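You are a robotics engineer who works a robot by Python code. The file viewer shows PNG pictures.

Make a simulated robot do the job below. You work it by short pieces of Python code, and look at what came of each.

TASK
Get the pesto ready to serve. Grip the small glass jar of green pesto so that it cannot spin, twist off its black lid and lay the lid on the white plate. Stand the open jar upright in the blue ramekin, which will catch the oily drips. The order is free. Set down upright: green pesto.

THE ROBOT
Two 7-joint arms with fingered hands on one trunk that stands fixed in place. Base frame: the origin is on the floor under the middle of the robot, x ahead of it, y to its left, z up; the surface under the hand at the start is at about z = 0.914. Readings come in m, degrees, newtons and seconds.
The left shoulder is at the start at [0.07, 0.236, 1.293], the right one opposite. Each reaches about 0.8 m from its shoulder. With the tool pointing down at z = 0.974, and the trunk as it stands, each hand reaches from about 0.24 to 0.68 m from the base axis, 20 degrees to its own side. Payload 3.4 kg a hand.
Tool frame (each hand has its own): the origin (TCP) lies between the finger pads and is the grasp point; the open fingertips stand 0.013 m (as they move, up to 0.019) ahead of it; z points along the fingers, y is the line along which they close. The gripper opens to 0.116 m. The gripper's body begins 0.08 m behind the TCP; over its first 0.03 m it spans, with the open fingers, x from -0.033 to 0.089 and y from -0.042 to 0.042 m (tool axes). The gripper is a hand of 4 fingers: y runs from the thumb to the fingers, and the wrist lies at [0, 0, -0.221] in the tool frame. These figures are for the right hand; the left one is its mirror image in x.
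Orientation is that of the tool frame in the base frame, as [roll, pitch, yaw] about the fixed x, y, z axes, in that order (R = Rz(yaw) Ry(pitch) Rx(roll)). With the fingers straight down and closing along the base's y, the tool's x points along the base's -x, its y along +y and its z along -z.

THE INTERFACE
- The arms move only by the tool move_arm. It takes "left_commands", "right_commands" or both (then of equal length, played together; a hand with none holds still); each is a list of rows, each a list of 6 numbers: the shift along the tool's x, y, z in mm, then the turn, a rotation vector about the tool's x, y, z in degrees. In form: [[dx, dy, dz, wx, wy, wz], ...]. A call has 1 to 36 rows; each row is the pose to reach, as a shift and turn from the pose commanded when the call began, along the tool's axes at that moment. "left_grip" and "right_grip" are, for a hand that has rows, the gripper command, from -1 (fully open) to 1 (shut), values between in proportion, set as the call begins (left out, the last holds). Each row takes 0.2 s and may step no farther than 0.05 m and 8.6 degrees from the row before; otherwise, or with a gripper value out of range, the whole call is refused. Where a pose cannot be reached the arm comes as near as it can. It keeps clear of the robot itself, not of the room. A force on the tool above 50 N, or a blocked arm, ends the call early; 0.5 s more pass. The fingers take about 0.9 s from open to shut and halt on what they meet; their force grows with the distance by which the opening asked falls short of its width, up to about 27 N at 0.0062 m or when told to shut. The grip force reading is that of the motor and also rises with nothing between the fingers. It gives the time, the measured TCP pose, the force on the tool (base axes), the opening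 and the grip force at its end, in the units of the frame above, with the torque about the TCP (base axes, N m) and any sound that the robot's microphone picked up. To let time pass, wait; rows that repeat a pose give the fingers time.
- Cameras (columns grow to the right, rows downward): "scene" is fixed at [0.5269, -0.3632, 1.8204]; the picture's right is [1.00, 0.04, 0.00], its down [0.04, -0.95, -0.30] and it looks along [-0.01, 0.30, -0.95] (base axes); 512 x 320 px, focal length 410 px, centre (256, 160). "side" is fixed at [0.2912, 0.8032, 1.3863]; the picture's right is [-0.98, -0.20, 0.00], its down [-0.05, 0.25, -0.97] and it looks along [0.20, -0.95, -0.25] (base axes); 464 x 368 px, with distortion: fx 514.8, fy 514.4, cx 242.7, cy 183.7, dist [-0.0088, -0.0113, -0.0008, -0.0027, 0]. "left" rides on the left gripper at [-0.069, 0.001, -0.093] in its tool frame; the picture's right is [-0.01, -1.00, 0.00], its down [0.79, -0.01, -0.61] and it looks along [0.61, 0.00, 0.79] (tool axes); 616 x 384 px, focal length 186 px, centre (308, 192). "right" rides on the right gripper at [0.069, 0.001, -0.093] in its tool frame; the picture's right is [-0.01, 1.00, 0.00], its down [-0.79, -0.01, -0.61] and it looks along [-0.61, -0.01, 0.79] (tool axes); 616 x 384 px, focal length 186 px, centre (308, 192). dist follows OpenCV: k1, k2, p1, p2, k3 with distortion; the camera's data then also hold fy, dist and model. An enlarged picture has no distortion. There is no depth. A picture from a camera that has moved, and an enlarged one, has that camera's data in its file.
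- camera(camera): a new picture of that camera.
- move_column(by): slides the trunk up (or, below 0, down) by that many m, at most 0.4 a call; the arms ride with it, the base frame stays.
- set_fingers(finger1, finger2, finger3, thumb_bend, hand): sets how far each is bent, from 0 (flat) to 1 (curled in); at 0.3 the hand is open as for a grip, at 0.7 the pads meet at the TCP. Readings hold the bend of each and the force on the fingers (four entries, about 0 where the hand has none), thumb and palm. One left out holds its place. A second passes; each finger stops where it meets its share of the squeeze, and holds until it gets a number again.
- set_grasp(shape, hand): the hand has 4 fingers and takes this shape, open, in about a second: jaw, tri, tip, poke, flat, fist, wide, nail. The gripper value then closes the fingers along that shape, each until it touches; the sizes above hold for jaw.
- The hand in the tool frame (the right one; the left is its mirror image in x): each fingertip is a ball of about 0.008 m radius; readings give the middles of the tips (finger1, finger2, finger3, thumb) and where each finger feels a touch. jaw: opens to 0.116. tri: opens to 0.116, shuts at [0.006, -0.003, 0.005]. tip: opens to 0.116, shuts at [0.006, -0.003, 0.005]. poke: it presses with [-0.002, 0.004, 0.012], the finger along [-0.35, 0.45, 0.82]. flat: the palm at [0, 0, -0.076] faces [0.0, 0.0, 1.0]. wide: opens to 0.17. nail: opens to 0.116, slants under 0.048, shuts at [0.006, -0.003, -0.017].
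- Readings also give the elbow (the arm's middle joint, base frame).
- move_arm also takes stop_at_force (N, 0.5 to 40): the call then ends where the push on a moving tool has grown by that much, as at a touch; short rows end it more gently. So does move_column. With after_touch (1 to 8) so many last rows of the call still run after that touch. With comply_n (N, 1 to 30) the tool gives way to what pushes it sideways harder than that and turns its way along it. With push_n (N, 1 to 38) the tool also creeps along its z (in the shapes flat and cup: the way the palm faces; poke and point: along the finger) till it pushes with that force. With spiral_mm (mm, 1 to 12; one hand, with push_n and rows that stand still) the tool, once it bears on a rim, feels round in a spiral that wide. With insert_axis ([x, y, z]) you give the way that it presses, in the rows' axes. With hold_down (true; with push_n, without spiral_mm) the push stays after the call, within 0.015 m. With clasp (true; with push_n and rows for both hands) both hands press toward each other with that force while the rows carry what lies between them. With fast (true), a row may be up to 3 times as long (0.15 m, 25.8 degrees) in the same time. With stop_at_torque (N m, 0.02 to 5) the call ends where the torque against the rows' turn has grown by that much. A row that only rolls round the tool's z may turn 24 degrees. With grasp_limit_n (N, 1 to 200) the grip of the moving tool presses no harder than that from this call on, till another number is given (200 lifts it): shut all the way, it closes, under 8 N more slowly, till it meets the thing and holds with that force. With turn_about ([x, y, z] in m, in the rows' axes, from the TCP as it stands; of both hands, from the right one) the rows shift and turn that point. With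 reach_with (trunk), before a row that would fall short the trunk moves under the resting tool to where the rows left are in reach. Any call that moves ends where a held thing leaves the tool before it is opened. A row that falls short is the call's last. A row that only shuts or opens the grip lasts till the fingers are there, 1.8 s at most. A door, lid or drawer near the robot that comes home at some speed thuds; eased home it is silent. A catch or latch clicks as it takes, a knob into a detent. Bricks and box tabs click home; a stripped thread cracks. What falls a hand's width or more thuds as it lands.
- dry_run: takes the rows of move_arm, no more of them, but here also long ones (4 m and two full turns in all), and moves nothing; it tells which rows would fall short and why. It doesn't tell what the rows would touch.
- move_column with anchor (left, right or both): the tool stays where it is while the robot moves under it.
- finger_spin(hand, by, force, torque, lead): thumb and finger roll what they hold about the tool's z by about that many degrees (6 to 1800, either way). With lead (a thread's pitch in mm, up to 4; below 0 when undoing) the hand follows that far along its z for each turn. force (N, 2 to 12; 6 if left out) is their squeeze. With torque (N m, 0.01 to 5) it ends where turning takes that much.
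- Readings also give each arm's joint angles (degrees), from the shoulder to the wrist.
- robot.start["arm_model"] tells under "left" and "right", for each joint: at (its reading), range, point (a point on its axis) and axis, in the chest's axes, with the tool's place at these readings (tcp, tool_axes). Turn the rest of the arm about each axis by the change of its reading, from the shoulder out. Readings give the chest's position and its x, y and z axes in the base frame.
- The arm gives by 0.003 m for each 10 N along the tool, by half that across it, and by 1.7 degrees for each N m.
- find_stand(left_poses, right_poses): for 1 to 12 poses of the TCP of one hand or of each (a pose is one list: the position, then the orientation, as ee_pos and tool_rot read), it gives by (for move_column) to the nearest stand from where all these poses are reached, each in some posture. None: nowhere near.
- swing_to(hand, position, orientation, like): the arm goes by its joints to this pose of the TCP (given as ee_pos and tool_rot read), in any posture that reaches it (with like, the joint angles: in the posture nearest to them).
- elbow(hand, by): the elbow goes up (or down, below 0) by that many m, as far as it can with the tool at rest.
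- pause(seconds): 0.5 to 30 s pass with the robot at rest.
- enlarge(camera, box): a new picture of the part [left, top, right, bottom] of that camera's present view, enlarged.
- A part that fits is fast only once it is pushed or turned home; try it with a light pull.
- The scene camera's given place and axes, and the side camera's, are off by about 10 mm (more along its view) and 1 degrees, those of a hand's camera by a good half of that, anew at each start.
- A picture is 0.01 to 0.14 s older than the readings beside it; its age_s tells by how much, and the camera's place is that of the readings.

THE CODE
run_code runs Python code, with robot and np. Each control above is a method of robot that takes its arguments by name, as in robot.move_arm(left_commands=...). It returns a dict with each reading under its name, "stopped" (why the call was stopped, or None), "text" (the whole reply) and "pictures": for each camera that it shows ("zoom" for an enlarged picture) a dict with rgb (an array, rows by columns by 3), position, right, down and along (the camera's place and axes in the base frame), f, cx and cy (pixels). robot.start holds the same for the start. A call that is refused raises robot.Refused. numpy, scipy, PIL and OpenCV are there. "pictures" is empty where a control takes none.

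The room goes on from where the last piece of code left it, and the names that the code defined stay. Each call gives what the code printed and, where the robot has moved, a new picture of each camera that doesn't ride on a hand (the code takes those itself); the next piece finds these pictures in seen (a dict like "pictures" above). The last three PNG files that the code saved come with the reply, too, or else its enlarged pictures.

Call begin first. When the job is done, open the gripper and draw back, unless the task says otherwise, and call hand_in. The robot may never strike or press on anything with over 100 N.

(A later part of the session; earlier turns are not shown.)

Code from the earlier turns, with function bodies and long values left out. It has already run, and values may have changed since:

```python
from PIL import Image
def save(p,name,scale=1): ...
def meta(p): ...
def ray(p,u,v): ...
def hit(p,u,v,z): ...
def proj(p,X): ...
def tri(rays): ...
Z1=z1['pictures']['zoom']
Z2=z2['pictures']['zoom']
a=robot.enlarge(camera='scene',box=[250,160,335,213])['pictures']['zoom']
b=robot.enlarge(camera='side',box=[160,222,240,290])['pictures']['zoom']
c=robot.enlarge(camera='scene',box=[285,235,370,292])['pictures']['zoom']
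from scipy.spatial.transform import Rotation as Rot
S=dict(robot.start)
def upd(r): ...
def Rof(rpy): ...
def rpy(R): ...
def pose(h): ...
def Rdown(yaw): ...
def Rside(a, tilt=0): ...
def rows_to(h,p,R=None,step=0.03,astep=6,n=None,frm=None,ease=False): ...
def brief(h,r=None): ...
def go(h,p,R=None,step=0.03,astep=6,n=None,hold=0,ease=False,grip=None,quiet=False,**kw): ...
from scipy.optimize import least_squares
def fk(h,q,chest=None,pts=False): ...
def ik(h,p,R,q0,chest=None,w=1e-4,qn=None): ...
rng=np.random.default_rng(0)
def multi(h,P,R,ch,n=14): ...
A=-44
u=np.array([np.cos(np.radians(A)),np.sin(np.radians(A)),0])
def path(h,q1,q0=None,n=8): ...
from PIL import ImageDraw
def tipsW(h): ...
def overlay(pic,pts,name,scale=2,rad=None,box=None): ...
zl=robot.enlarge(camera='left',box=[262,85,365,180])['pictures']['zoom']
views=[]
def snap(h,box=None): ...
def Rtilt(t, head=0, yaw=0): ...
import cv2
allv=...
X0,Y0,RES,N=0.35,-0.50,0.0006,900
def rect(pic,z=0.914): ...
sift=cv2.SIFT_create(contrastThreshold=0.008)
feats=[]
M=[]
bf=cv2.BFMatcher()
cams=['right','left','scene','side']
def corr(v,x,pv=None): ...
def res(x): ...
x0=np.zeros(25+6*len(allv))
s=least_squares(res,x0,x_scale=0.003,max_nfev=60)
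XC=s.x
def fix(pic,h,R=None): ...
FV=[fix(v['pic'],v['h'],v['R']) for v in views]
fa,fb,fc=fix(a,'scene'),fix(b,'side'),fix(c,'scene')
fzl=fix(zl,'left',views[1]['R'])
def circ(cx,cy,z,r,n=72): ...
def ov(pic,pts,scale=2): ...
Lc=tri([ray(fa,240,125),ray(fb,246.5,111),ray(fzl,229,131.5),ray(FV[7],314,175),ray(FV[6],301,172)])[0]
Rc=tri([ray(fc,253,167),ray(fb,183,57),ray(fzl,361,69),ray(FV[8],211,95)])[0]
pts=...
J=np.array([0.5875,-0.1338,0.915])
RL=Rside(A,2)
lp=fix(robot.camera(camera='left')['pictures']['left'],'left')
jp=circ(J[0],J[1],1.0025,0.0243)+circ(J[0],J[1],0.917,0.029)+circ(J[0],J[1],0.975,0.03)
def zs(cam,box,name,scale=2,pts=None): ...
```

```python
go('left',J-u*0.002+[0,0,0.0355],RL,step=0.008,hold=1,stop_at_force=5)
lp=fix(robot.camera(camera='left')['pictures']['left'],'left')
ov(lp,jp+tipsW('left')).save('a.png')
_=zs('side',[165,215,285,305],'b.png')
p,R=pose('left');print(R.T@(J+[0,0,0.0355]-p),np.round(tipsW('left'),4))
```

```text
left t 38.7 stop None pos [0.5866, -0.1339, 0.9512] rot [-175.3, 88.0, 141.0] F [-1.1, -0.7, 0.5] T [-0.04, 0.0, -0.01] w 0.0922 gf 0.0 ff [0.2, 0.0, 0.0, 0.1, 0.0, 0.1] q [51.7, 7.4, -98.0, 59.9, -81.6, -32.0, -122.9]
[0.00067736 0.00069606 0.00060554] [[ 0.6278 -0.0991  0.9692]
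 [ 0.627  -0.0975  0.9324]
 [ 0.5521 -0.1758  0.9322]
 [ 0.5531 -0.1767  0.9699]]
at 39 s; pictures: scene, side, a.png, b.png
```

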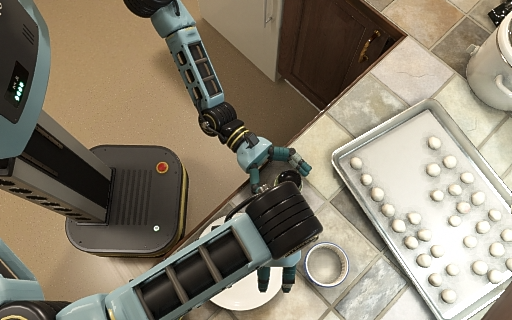

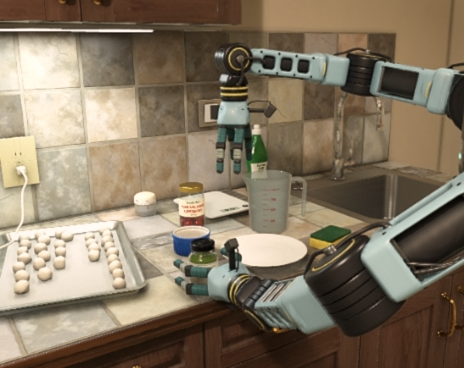

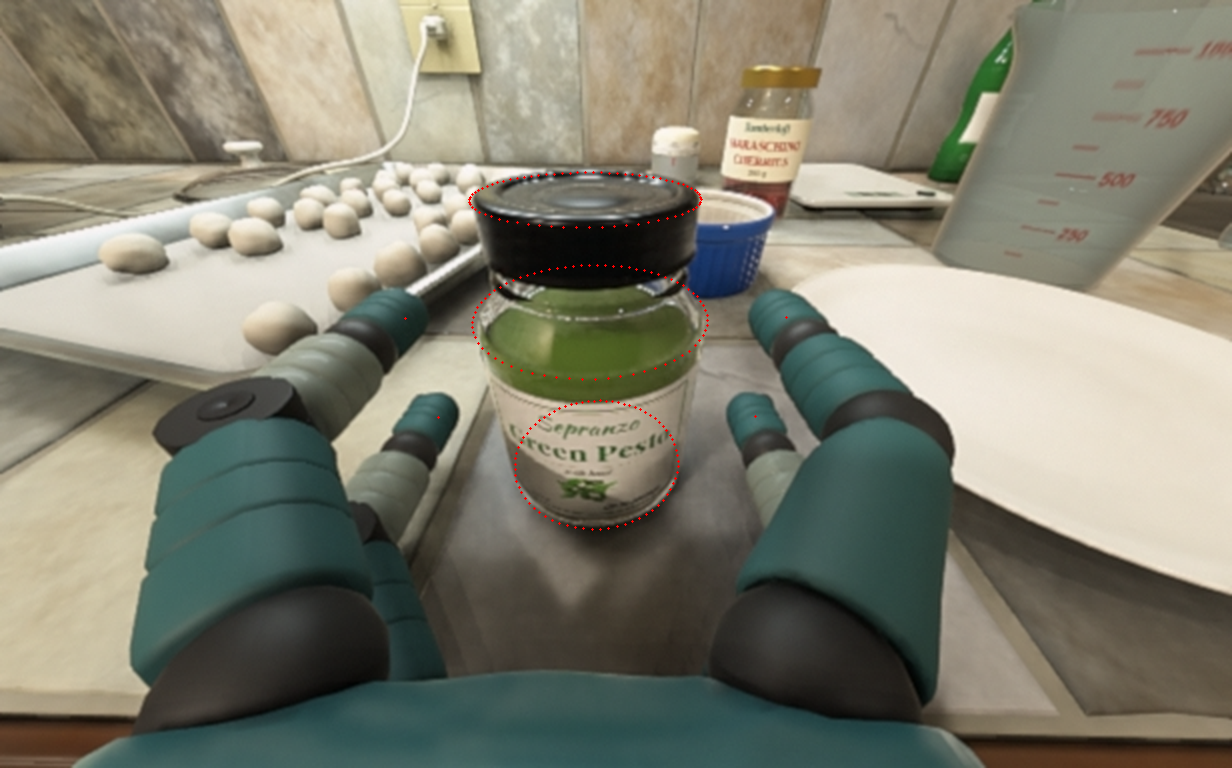

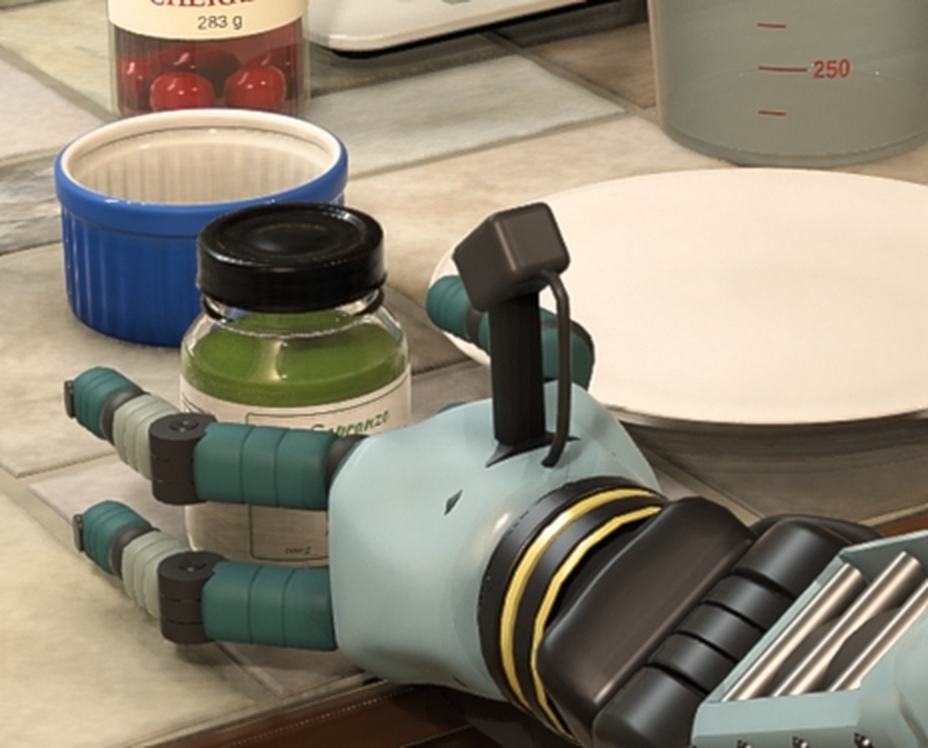

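```python
Z6=[0,0,0,0,0,0]
r=upd(robot.move_arm(left_commands=[[0.5,0.3,-2.2,0,0,0]]*2));brief('left',r)
r=upd(robot.move_arm(left_commands=[Z6]*6,left_grip=1,grasp_limit_n=6));brief('left',r)
r=upd(robot.move_arm(left_commands=[Z6]*5,left_grip=1,grasp_limit_n=200));brief('left',r)
print(r['text'][:900])
lp=fix(robot.camera(camera='left')['pictures']['left'],'left')
ov(lp,jp+tipsW('left')).save('a.png')
_=zs('side',[165,215,285,305],'b.png',pts=jp)
```

```text
left t 40.0 stop None pos [0.5861, -0.1303, 0.9518] rot [-173.8, 87.9, 142.3] F [-0.9, 0.4, 0.1] T [0.03, -0.01, 0.02] w 0.0922 gf 0.0 ff [0.1, 0.0, 0.0, 0.0, 0.1, 0.0] q [51.6, 7.8, -98.0, 60.6, -81.4, -32.1, -123.3]
left t 42.6 stop None pos [0.5863, -0.1314, 0.9509] rot [-175.2, 87.9, 141.2] F [0.0, -0.5, 0.1] T [-0.01, -0.02, 0.01] w 0.0553 gf 6.2 ff [4.8, 5.4, 5.4, 0.0, 5.0, 0.0] q [51.6, 7.8, -98.0, 60.5, -81.4, -32.1, -123.3]
left t 43.7 stop None pos [0.5864, -0.1315, 0.9509] rot [-175.4, 88.0, 140.8] F [0.0, -0.8, 0.2] T [0.04, 0.02, 0.04] w 0.052 gf 27.2 ff [23.8, 23.7, 23.6, 0.0, 24.6, 0.1] q [51.6, 7.7, -98.0, 60.4, -81.5, -32.1, -123.2]
clock: 43.7
left_ee_pos: [0.5864, -0.1315, 0.9509]
left_tool_rot: [-175.4, 88.0, 140.8]
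left_contact_force: [0.0, -0.8, 0.2]
left_mean force: [0.46, -0.92, 0.45]
left_wrist_torque: [0.04, 0.02, 0.04]
left_width: 0.052
left_grasp_force: 27.2
left_shape: jaw
left_bend: [0.53, 0.52, 0.52, 0.51]
left_finger forces: [23.8, 23.7, 23.6, 0.0, 24.6, 0.1]
left_fingertips: [[-0.0198, 0.0329, 0.0041], [0.0189, 0.0342, 0.0055], [0.0191, -0.0346, 0.0042], [-0.0195, -0.034, 0.0044]]
left_touch: [[-0.0185, 0.0291, 0.0024], [0.0195, 0.0297, 0.0036], [0.0185, -0.0301, 0.0026], [-0.0195, -0.03, 0.0019]]
left_joint angles: [51.6, 7.7, -98.0, 60.4, -81.5, -32.1, -123.2]
left_elbow: [0.2829, 0.2431, 1.1139]
right_ee_pos: [0.5508, -0.281, 1.1403]
right_tool_rot: [-179.9, 0.0, -180.0]
right_contact_force: [0.3, 0.1, -0.1]
right_mean force: [-0.27, -0.06, 0.04]
right_wrist_torque: [0.01, 0.01, 0.0]
right_width:
at 44 s; pictures: scene, side, a.png, b.png
```

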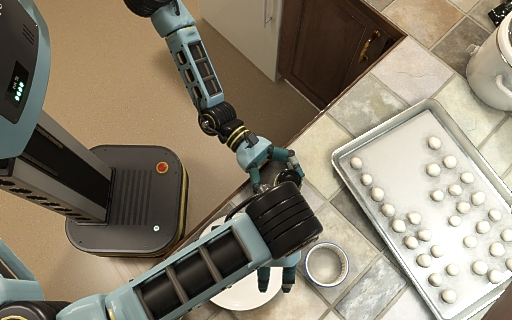

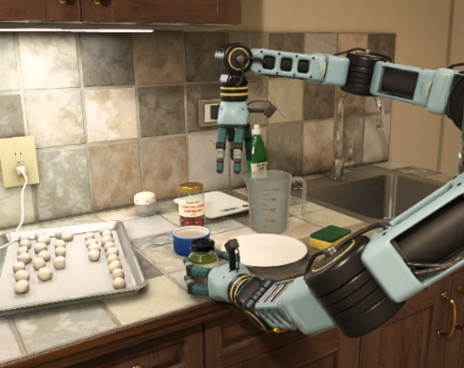

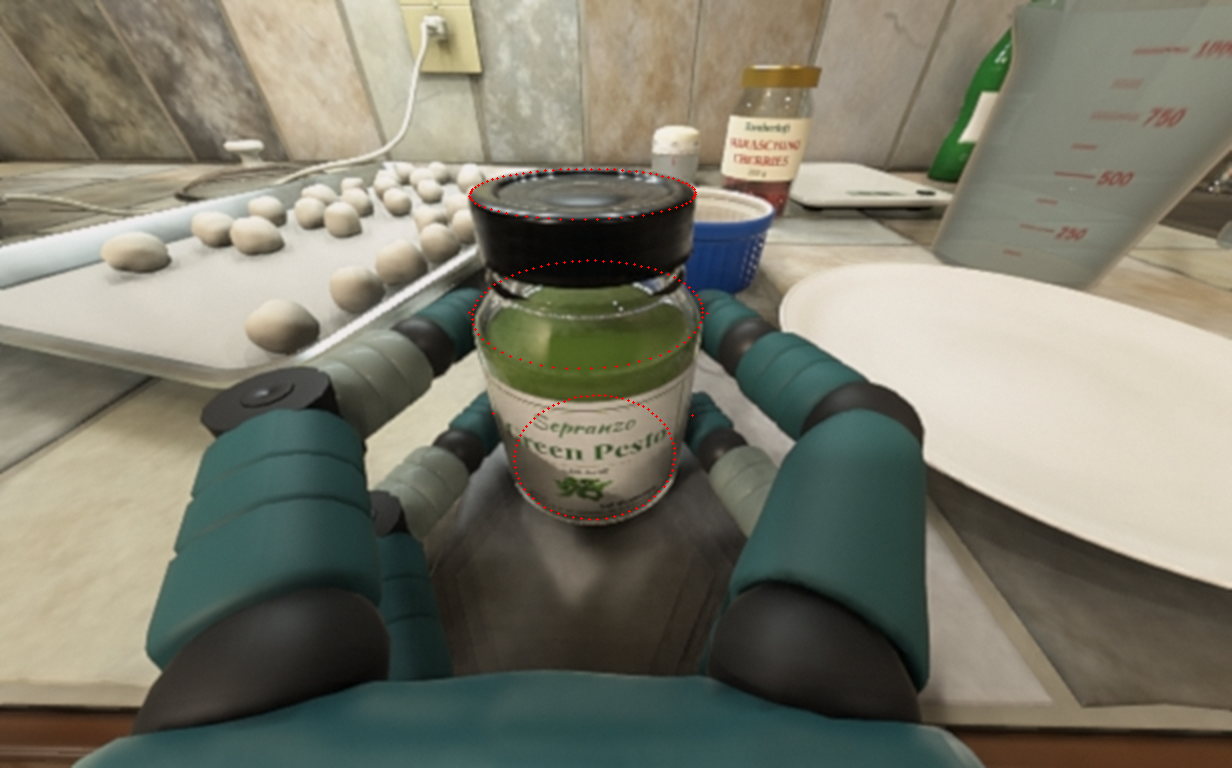

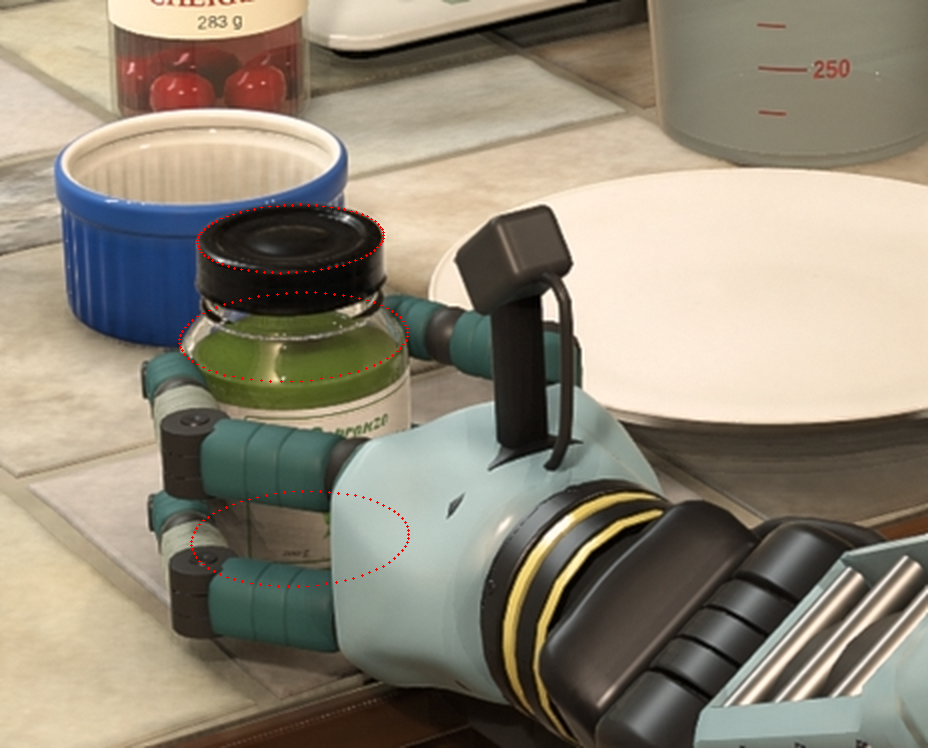

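```python
LID=np.array([0.5872,-0.1333,1.0025])
go('right',[LID[0],LID[1],1.10],Rdown(-25),step=0.02,grip=-0.2)
go('right',[LID[0],LID[1],1.035],Rdown(-25),step=0.012,hold=1,stop_at_force=5)
rp=fix(robot.enlarge(camera='right',box=[154,90,462,282])['pictures']['zoom'],'right')
ov(rp,circ(*LID,0.0243)+tipsW('right')).save('a.png')
_=zs('side',[155,190,285,295],'b.png',pts=tipsW('right'))
print(S['right_fingertips'])
```

```text
right t 46.1 stop None pos [0.5879, -0.1326, 1.0983] rot [-179.8, -0.2, 155.0] F [1.0, -1.5, -0.6] T [0.01, 0.01, 0.0] w 0.0711 gf 0.1 ff [0.0, 0.0, 0.0, 0.0, 0.0, 0.0] q [95.0, 20.9, -92.3, 61.5, -85.8, 92.0, 155.6]
right t 49.2 stop None pos [0.5862, -0.1342, 1.0377] rot [-179.8, 0.0, 154.9] F [-0.2, -0.3, -0.1] T [0.02, -0.03, -0.01] w 0.0711 gf 0.0 ff [0.0, 0.0, 0.1, 0.1, 0.1, 0.0] q [89.3, 21.8, -94.5, 63.1, -88.7, 85.4, 156.5]
[[0.019, 0.0429, 0.0051], [-0.019, 0.0433, 0.0061], [-0.0193, -0.0436, 0.0044], [0.0183, -0.0433, 0.0049]]
at 49 s; pictures: scene, side, a.png, b.png
```

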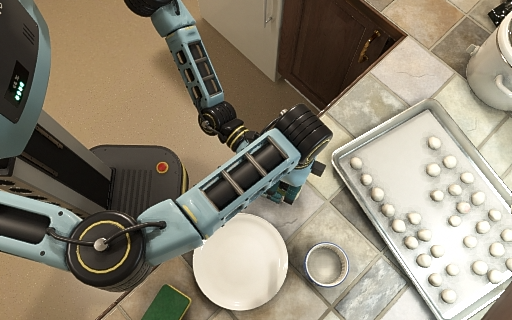

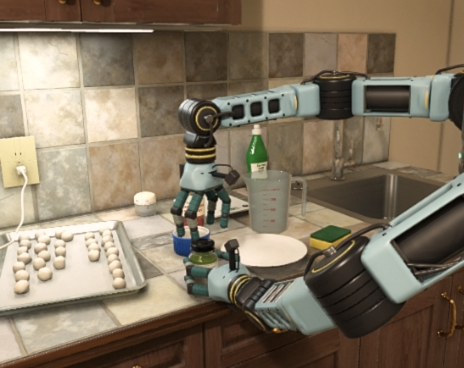

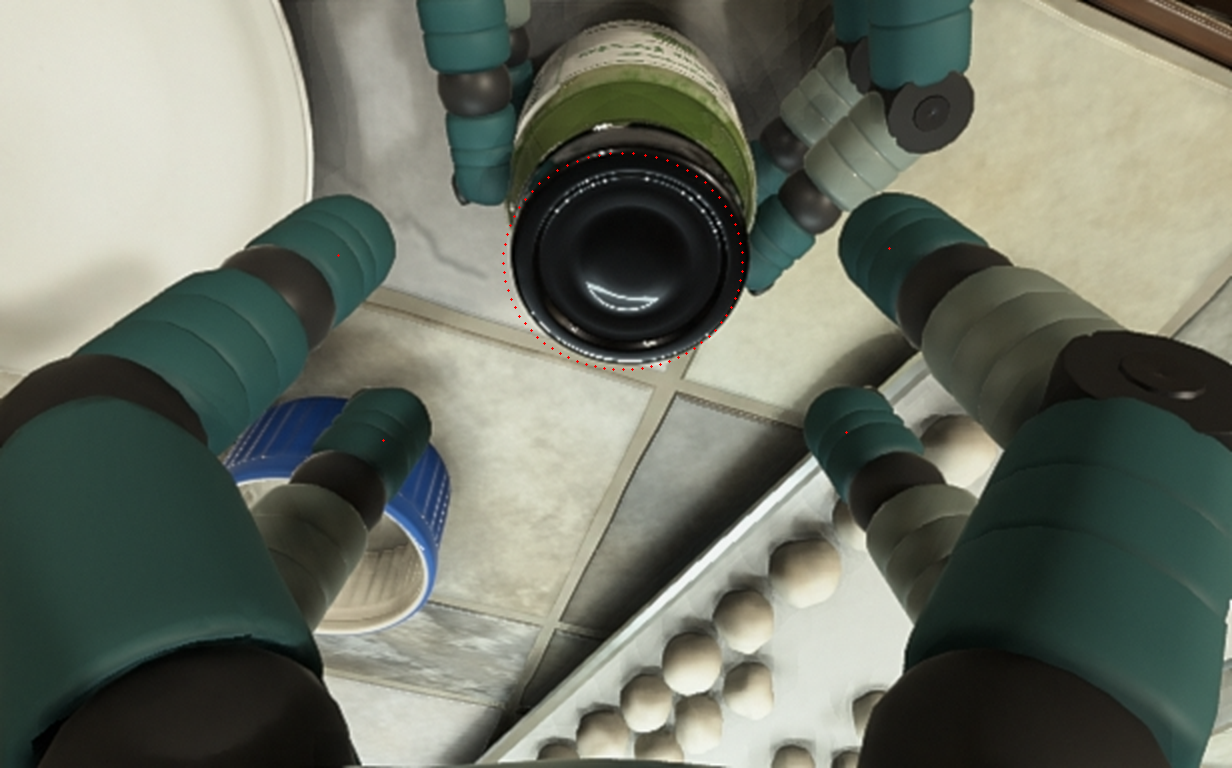

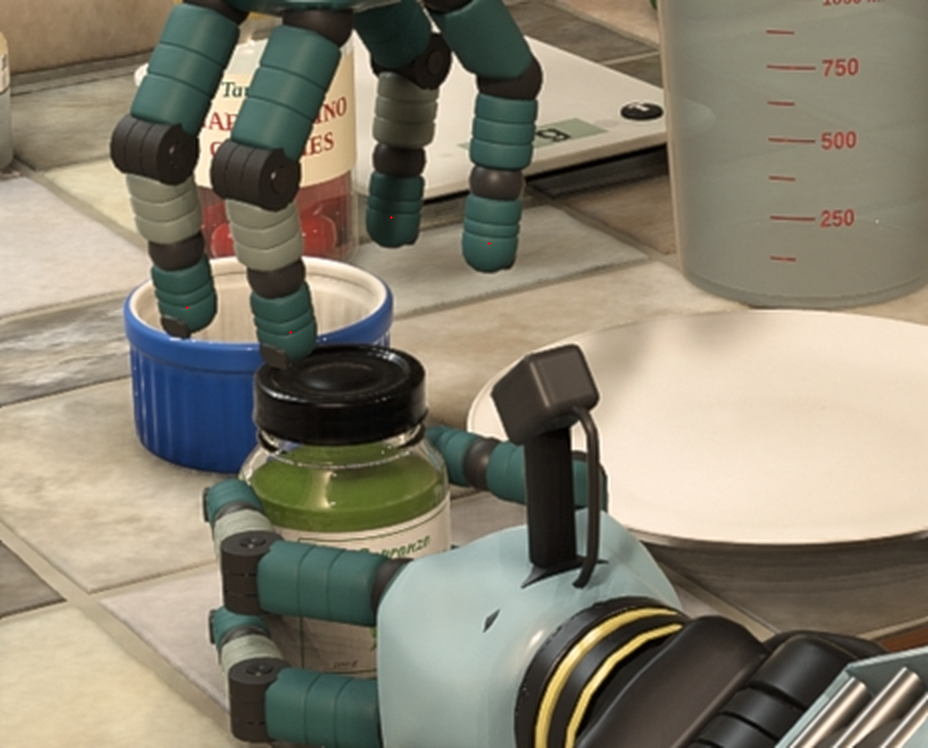

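```python
Lm=hit(rp,315,128.5,1.0025);print(Lm)
r=upd(robot.pause(seconds=0.5));brief('right',r)
LID=np.array([0.587,-0.1325,1.0025])
go('right',[LID[0],LID[1],1.0015],Rdown(-25),step=0.006,hold=2,stop_at_force=4)
rp=fix(robot.enlarge(camera='right',box=[154,90,462,282])['pictures']['zoom'],'right')
ov(rp,circ(*LID,0.0243)+tipsW('right')).save('a.png')
_=zs('side',[155,190,285,295],'b.png',pts=tipsW('right'))
_=zs('left',[180,30,420,200],'c.png',pts=tipsW('right'))
```

```text
[ 0.58475494 -0.13057853  1.0025    ]
right t 49.7 stop None pos [0.5863, -0.1341, 1.0377] rot [-179.8, 0.1, 154.9] F [-0.1, -0.6, 0.2] T [-0.01, 0.02, -0.02] w 0.0711 gf 0.0 ff [0.1, 0.0, 0.1, 0.0, 0.1, 0.1] q [89.3, 21.8, -94.5, 63.1, -88.7, 85.4, 156.5]
right t 51.7 stop None pos [0.5879, -0.1306, 1.0003] rot [179.6, -0.1, 155.3] F [0.1, 0.4, -0.9] T [0.0, -0.01, -0.01] w 0.0711 gf 0.1 ff [0.1, 0.0, 0.1, 0.0, 0.1, 0.0] q [85.7, 20.4, -95.4, 60.5, -89.9, 81.7, 155.0]
at 52 s; pictures: scene, side, a.png, b.png, c.png
```

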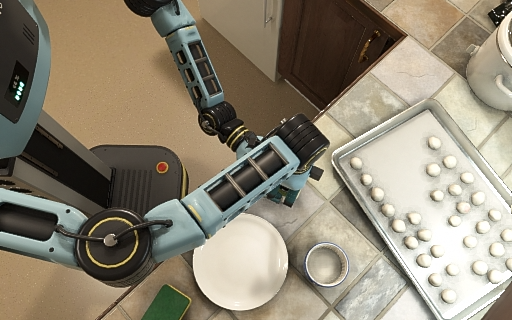

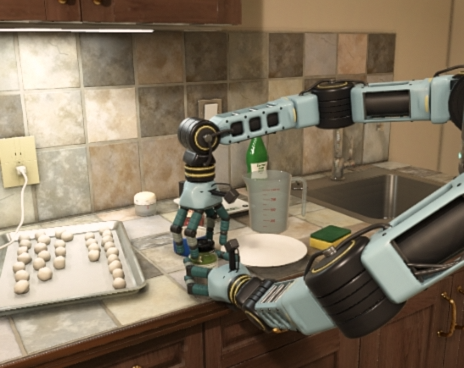

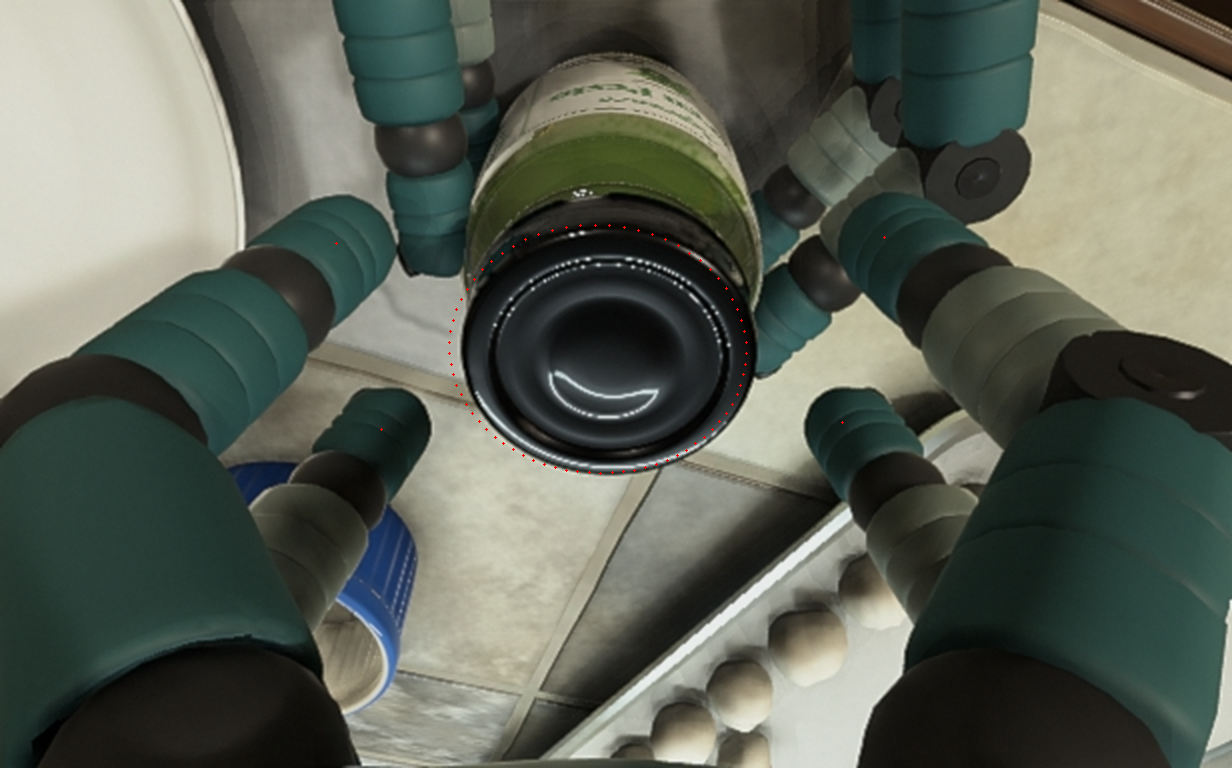

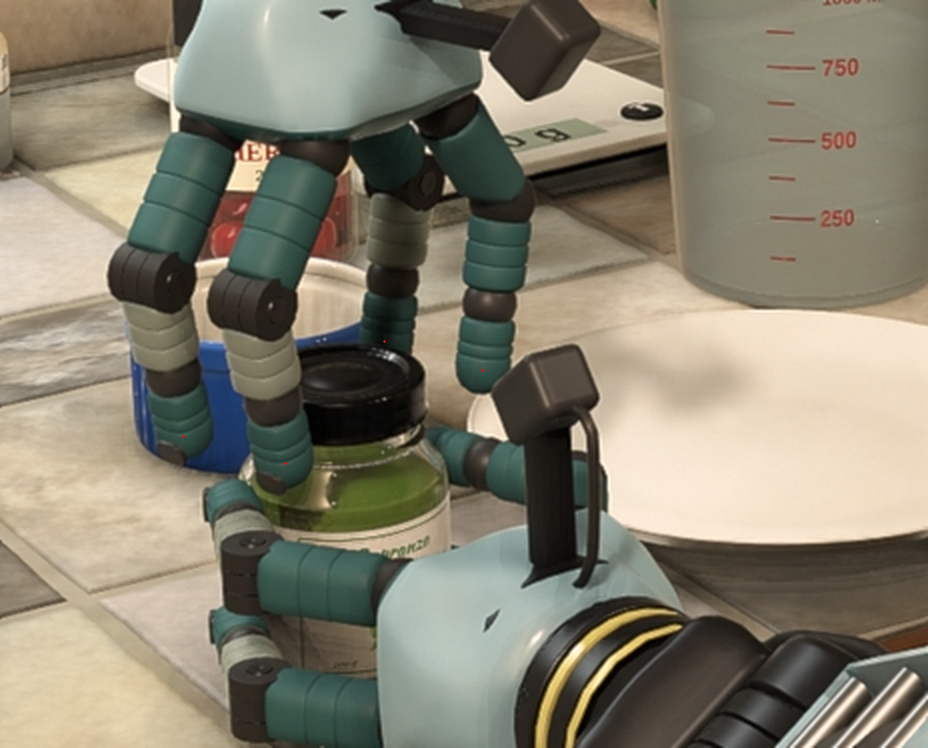

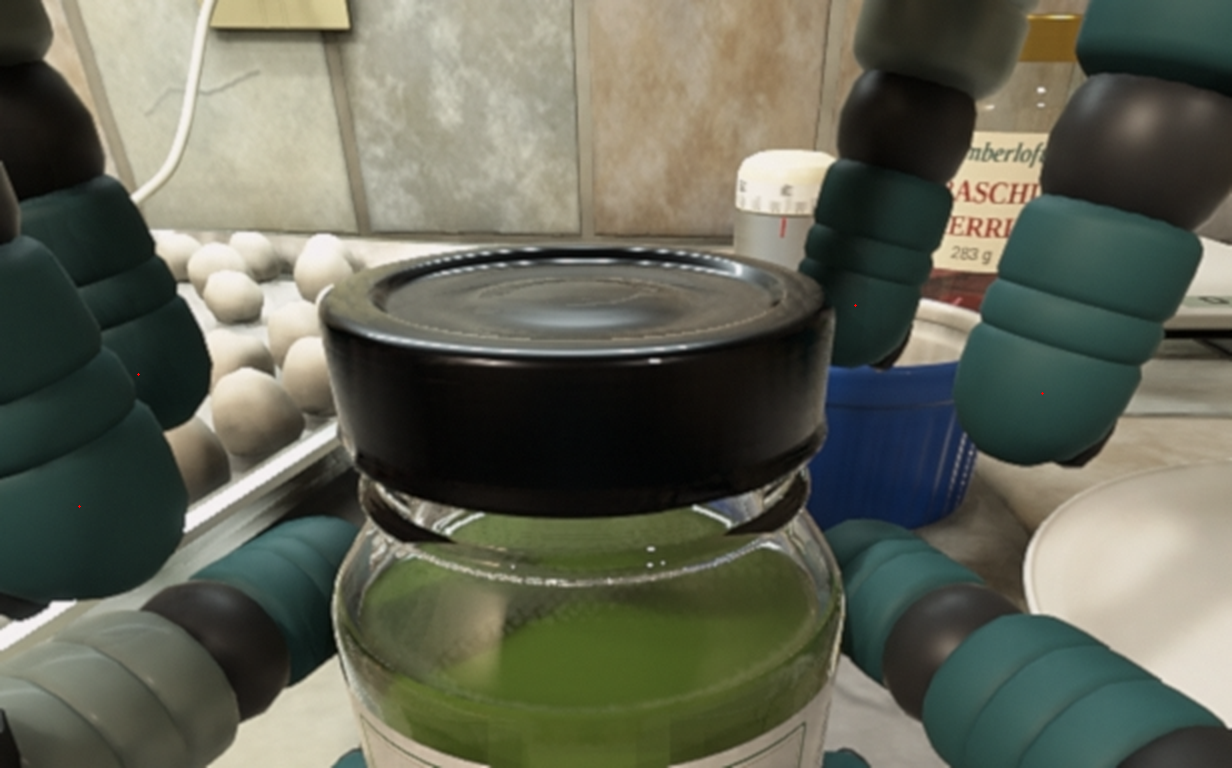

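```python
def mount(h):
    vs=[v for v in views if v['h']==h]
    pos=np.mean([v['R'].T@(np.array(v['pic']['position'])-v['p']) for v in vs],0)
    B=np.mean([v['R'].T@np.column_stack([v['pic'][k] for k in('right','down','along')]) for v in vs],0)
    k=cams.index(h);return pos+XC[6*k:6*k+3],Rot.from_rotvec(XC[6*k+3:6*k+6]).as_matrix()@B
def toolcam(pic,h):
    o,B=mount(h);n=dict(pic);n.update(position=o,right=B[:,0],down=B[:,1],along=B[:,2]);return n
tc=toolcam(rp,'right');print(mount('right')[0])
P=[hit(tc,u_/2,v_/2,-0.001) for u_,v_ in [(463,345),(755,345),(609,232),(609,472)]];print(np.round(P,4))
print([np.round(proj(tc,t)*2) for t in S['right_fingertips']])
r=upd(robot.move_arm(right_commands=[Z6]*6,right_grip=1,grasp_limit_n=5));brief('right',r);brief('left',r)
print(r.get('right_touch'),r['right_fingertips'],r.get('right_mean force'),r.get('left_mean force'))
_=zs('left',[180,30,420,200],'c.png',pts=tipsW('right'))
```

```text
[ 0.06885591  0.00149277 -0.10256311]
[[ 0.0035 -0.0248 -0.001 ]
 [ 0.0034  0.0226 -0.001 ]
 [ 0.023  -0.0008 -0.001 ]
 [-0.0244 -0.0014 -0.001 ]]
[array([892., 238.]), array([848., 425.]), array([384., 432.]), array([339., 245.])]
right t 55.1 stop None pos [0.5878, -0.131, 1.0001] rot [179.6, -0.1, 155.4] F [-1.9, -1.5, -0.7] T [-0.05, 0.01, 0.03] w 0.0337 gf 3.4 ff [3.0, 3.0, 3.2, 0.1, 4.6, 0.1] q [85.7, 20.4, -95.5, 60.6, -90.0, 81.6, 155.0]
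left t 55.1 stop None pos [0.5863, -0.1293, 0.951] rot [-171.6, 88.1, 144.5] F [1.6, 1.2, 1.2] T [-0.03, 0.02, -0.02] w 0.0522 gf 27.6 ff [24.5, 24.7, 24.0, 0.0, 23.9, 0.1] q [51.6, 7.8, -98.0, 60.5, -81.5, -32.1, -123.1]
[[0.0144, 0.0215, 0.0048], [-0.0155, 0.0196, 0.0046], [-0.0141, -0.0212, 0.0048], [0.0161, -0.0201, 0.0056]] [[0.0188, 0.0248, 0.005], [-0.0192, 0.0246, 0.0052], [-0.0193, -0.0256, 0.0049], [0.0184, -0.0244, 0.005]] [-0.79, -0.85, 0.1] [0.75, 0.46, 0.31]
at 55 s; pictures: scene, side, c.png
```

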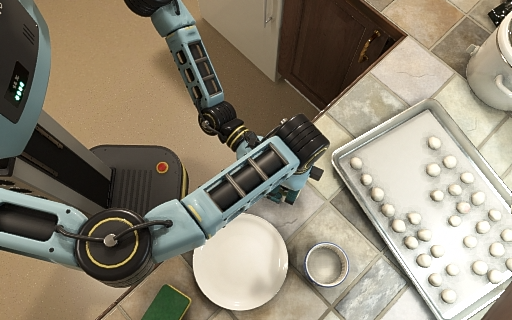

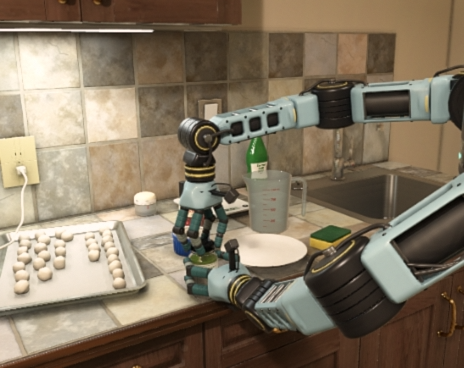

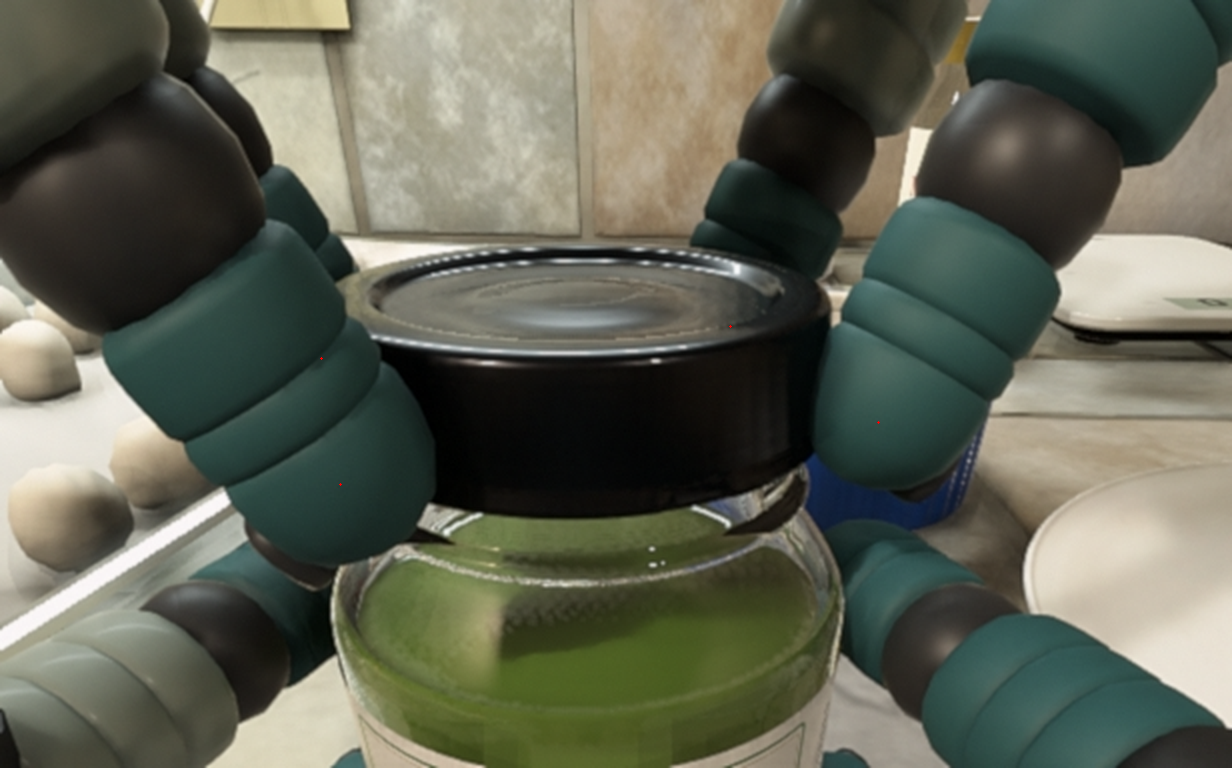

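```python
r=upd(robot.move_arm(right_commands=[[0,-0.3,0,0,0,0]]*5,right_grip=1,grasp_limit_n=200));brief('right',r);brief('left',r)
print(r.get('right_touch'),r.get('right_mean force'),r.get('left_mean force'))
p0=robot.enlarge(camera='left',box=[180,60,420,270])['pictures']['zoom']
for k in range(3):
    r=upd(robot.move_arm(right_commands=[[0,0,0,0,0,-2.5*(i+1)] for i in range(4)],stop_at_torque=2.5));brief('right',r);brief('left',r)
    print([l for l in r['text'].split('\n') if 'sound' in l or 'heard' in l])
    if r['stopped']:break
p1=robot.enlarge(camera='left',box=[180,60,420,270])['pictures']['zoom']
Image.fromarray(np.hstack([p0['rgb'],p1['rgb']])).save('a.png')
```

```text
right t 56.2 stop None pos [0.5879, -0.1315, 0.9997] rot [179.6, -0.2, 155.7] F [-1.6, -1.1, -0.2] T [-0.02, 0.0, 0.18] w 0.0319 gf 27.2 ff [26.2, 25.8, 23.3, 0.1, 25.9, 0.0] q [85.7, 20.5, -95.4, 60.6, -90.0, 81.6, 154.7]
left t 56.2 stop None pos [0.5864, -0.1292, 0.951] rot [-170.5, 88.1, 145.4] F [2.5, 1.0, 0.1] T [-0.02, 0.05, -0.12] w 0.0522 gf 26.8 ff [25.3, 25.0, 24.3, 0.0, 23.3, 0.0] q [51.8, 7.9, -98.1, 60.6, -81.8, -32.0, -122.7]
[[0.0151, 0.02, 0.0031], [-0.0158, 0.0188, 0.0041], [-0.0143, -0.0191, 0.0042], [0.0172, -0.0189, 0.004]] [-1.89, -1.02, 0.22] [1.76, 1.01, 0.35]
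right t 57.6 stop None pos [0.5875, -0.132, 0.9996] rot [179.6, 0.1, 164.4] F [1.7, 1.0, -0.1] T [0.05, -0.05, -0.51] w 0.0316 gf 27.0 ff [25.4, 32.2, 23.6, 0.0, 31.1, 0.0] q [85.6, 20.7, -95.4, 61.0, -90.2, 81.4, 146.1]
left t 57.6 stop None pos [0.5867, -0.1295, 0.9508] rot [-175.1, 88.1, 141.9] F [-1.1, -1.8, 1.8] T [0.05, -0.03, 0.46] w 0.052 gf 27.1 ff [23.1, 24.8, 27.3, 0.0, 26.1, 0.0] q [51.1, 7.5, -97.4, 60.5, -80.4, -32.4, -124.9]
[]
right t 59.9 stop None pos [0.5871, -0.1305, 0.9999] rot [179.8, 0.1, 174.4] F [1.9, -1.4, -2.0] T [-0.01, -0.01, -0.32] w 0.0316 gf 27.3 ff [25.2, 30.6, 24.6, 0.0, 30.9, 0.0] q [85.7, 20.5, -95.4, 60.8, -90.2, 81.8, 136.2]
left t 59.9 stop None pos [0.5864, -0.1289, 0.951] rot [-172.3, 88.2, 144.6] F [-1.4, 1.3, 2.6] T [-0.09, -0.01, 0.36] w 0.052 gf 27.2 ff [23.4, 25.4, 27.2, 0.1, 25.0, 0.0] q [51.2, 7.8, -97.6, 60.7, -80.7, -32.4, -124.4]
[]
right t 61.4 stop None pos [0.5873, -0.1307, 1.0002] rot [179.6, 0.1, -175.1] F [-0.2, -1.1, -2.3] T [-0.01, 0.05, -0.07] w 0.0316 gf 27.1 ff [26.8, 29.4, 25.7, 0.1, 30.8, 0.1] q [85.7, 20.6, -95.2, 61.0, -90.2, 81.7, 125.7]
left t 61.4 stop None pos [0.5865, -0.129, 0.9511] rot [-171.9, 88.2, 144.6] F [0.2, 0.1, 3.0] T [-0.04, -0.03, 0.13] w 0.052 gf 27.3 ff [24.3, 26.0, 26.4, 0.1, 24.4, 0.0] q [51.5, 7.8, -97.8, 60.7, -81.2, -32.3, -123.7]
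[]
at 61 s; pictures: scene, side, a.png
```

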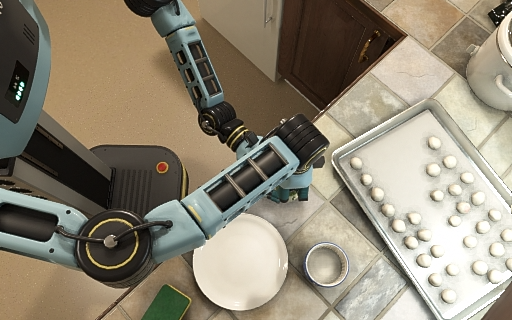

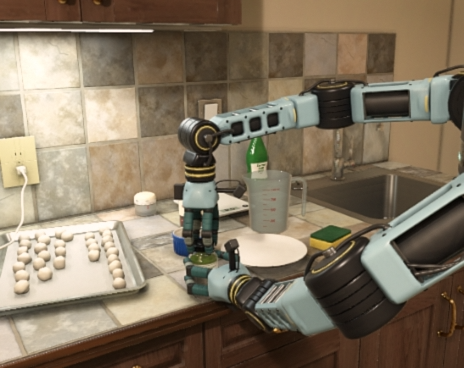

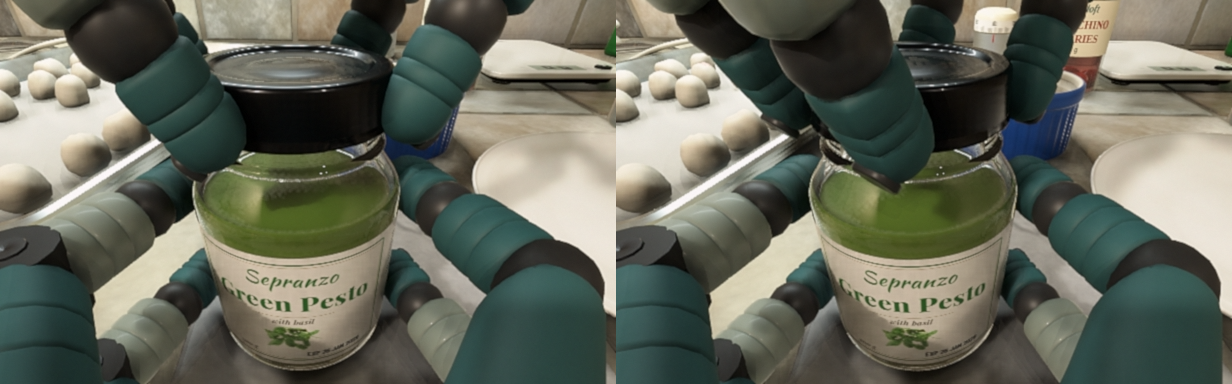

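```python
turned=30
def unscrew(deg,rise):
    global turned
    n=4
    r=upd(robot.move_arm(right_commands=[[0,0,-rise*(i+1)/n,0,0,-deg*(i+1)/n] for i in range(n)]+[[0,0,-rise,0,0,-deg]]*2,stop_at_torque=0.6,stop_at_force=8))
    turned+=deg
    print(turned,r['stopped'],r['right_ee_pos'],r['right_tool_rot'],'RF',r.get('right_mean force'),r['right_wrist_torque'],'LF',r.get('left_mean force'),r['left_wrist_torque'],r['right_width'],r['right_joint angles'][6])
    ex=[l for l in r['text'].split('\n') if not l.startswith(('left_','right_','clock','chest','trunk'))]
    if ex:print(ex)
    return r
for k in range(3):
    r=unscrew(30,0.15)
    if r['stopped']:break
p1=robot.enlarge(camera='left',box=[180,60,420,270])['pictures']['zoom']
Image.fromarray(np.hstack([p0['rgb'],p1['rgb']])).save('a.png')
_=zs('side',[155,190,285,295],'b.png')
```

```text
60 None [0.5865, -0.1316, 1.001] [179.7, 0.1, -145.0] RF [0.27, -0.53, -1.48] [0.02, 0.0, -0.05] LF [0.39, 0.25, 1.95] [-0.03, -0.03, 0.06] 0.0317 95.5
["right joints allow a turn about the tool's z of: [70.0, -260.0]"]
90 None [0.5875, -0.1304, 1.0023] [179.9, 0.1, -114.8] RF [-1.18, -1.7, -0.5] [-0.01, 0.04, -0.03] LF [0.89, 1.72, 1.34] [-0.05, -0.02, -0.01] 0.0314 65.4
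["right joints allow a turn about the tool's z of: [100.0, -230.0]"]
120 None [0.5878, -0.1307, 1.0025] [180.0, 0.2, -84.8] RF [-2.09, -1.19, -0.11] [-0.05, 0.06, -0.06] LF [2.1, 1.27, 0.78] [-0.04, 0.06, 0.03] 0.0314 35.2
["right joints allow a turn about the tool's z of: [130.0, -200.0]"]
at 67 s; pictures: scene, side, a.png, b.png
```

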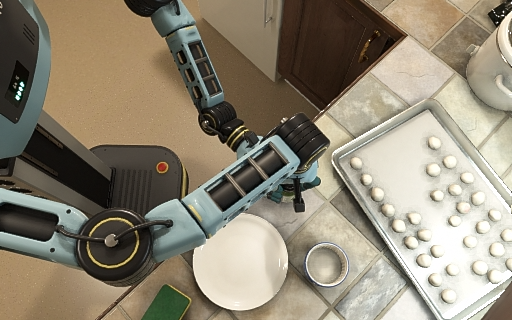

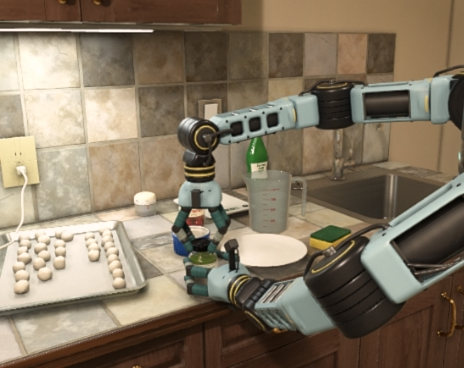

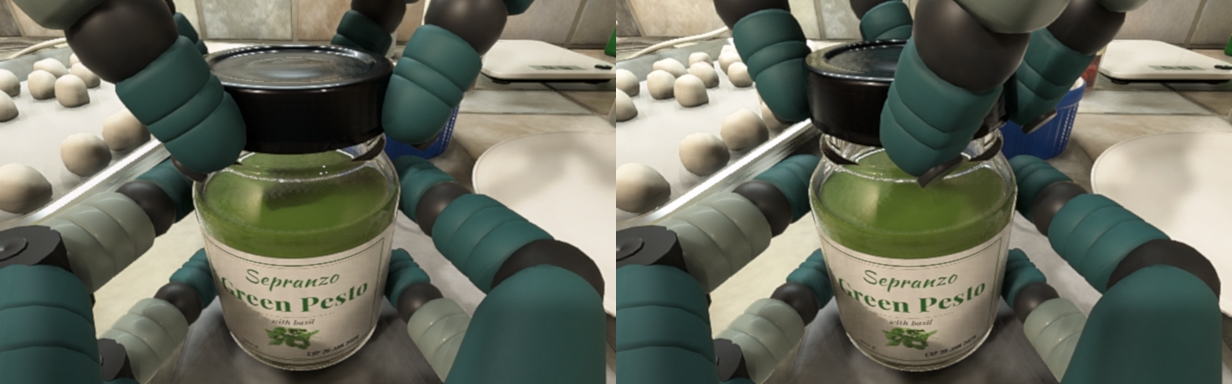

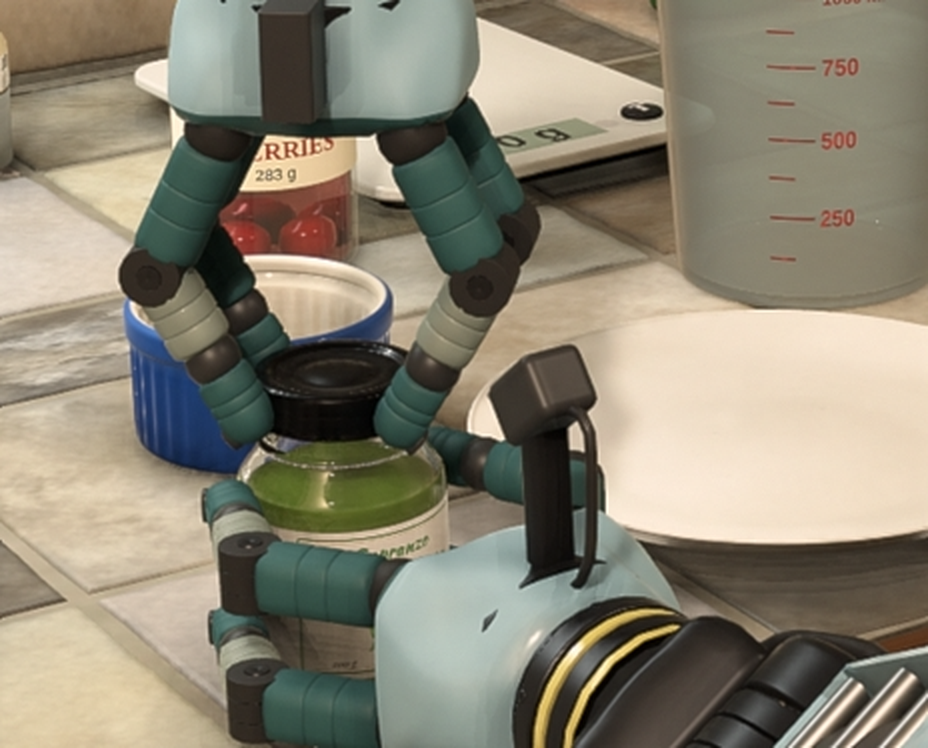

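```python
for k in range(6):
    fz=r.get('right_mean force',[0,0,0])[2]
    r=unscrew(30,float(np.clip(0.33+0.2*(fz+1.2),0.0,0.6)))
    if r['stopped']:break
p1=robot.enlarge(camera='left',box=[180,60,420,270])['pictures']['zoom']
Image.fromarray(np.hstack([p0['rgb'],p1['rgb']])).save('a.png')
_=zs('side',[155,190,285,295],'b.png')
```

```text
150 None [0.5871, -0.1302, 1.0021] [-179.8, 0.0, -55.3] RF [-1.16, -1.01, -1.32] [-0.04, 0.08, -0.03] LF [1.34, 0.77, 1.98] [0.05, -0.01, 0.08] 0.0314 6.2
["right joints allow a turn about the tool's z of: [160.0, -170.0]"]
180 None [0.5868, -0.1298, 1.002] [179.9, 0.0, -25.2] RF [-0.32, -2.19, -0.21] [-0.05, 0.01, -0.02] LF [0.68, 2.22, 0.77] [-0.07, -0.01, 0.03] 0.0314 -23.8
["right joints allow a turn about the tool's z of: [190.0, -140.0]"]
210 None [0.5871, -0.13, 1.0024] [-179.9, 0.1, 4.9] RF [-0.73, -1.84, -0.43] [-0.08, 0.03, -0.05] LF [0.96, 2.07, 0.84] [-0.05, 0.01, 0.04] 0.0317 -54.2
["right joints allow a turn about the tool's z of: [220.0, -110.0]"]
240 None [0.5858, -0.1315, 1.0024] [-179.8, -0.1, 35.0] RF [-1.37, -1.95, -0.38] [-0.07, 0.04, -0.01] LF [1.38, 1.92, 0.79] [-0.05, 0.03, 0.02] 0.0317 -84.3
["right joints allow a turn about the tool's z of: [250.0, -80.0]"]
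270 None [0.5862, -0.1311, 1.0028] [180.0, 0.0, 64.7] RF [-1.25, -2.46, -5.01] [-0.02, 0.09, -0.05] LF [1.2, 2.32, 2.89] [-0.08, 0.05, 0.05] 0.0317 -114.0
["right joints allow a turn about the tool's z of: [280.0, -50.0]"]
300 None [0.5865, -0.1302, 1.0043] [179.9, -0.2, 95.2] RF [-0.61, -0.95, -0.16] [-0.01, -0.01, 0.01] LF [0.5, 1.21, 0.06] [-0.05, 0.03, -0.04] 0.0321 -144.3
["right joints allow a turn about the tool's z of: [310.0, -20.0]"]
at 78 s; pictures: scene, side, a.png, b.png
```

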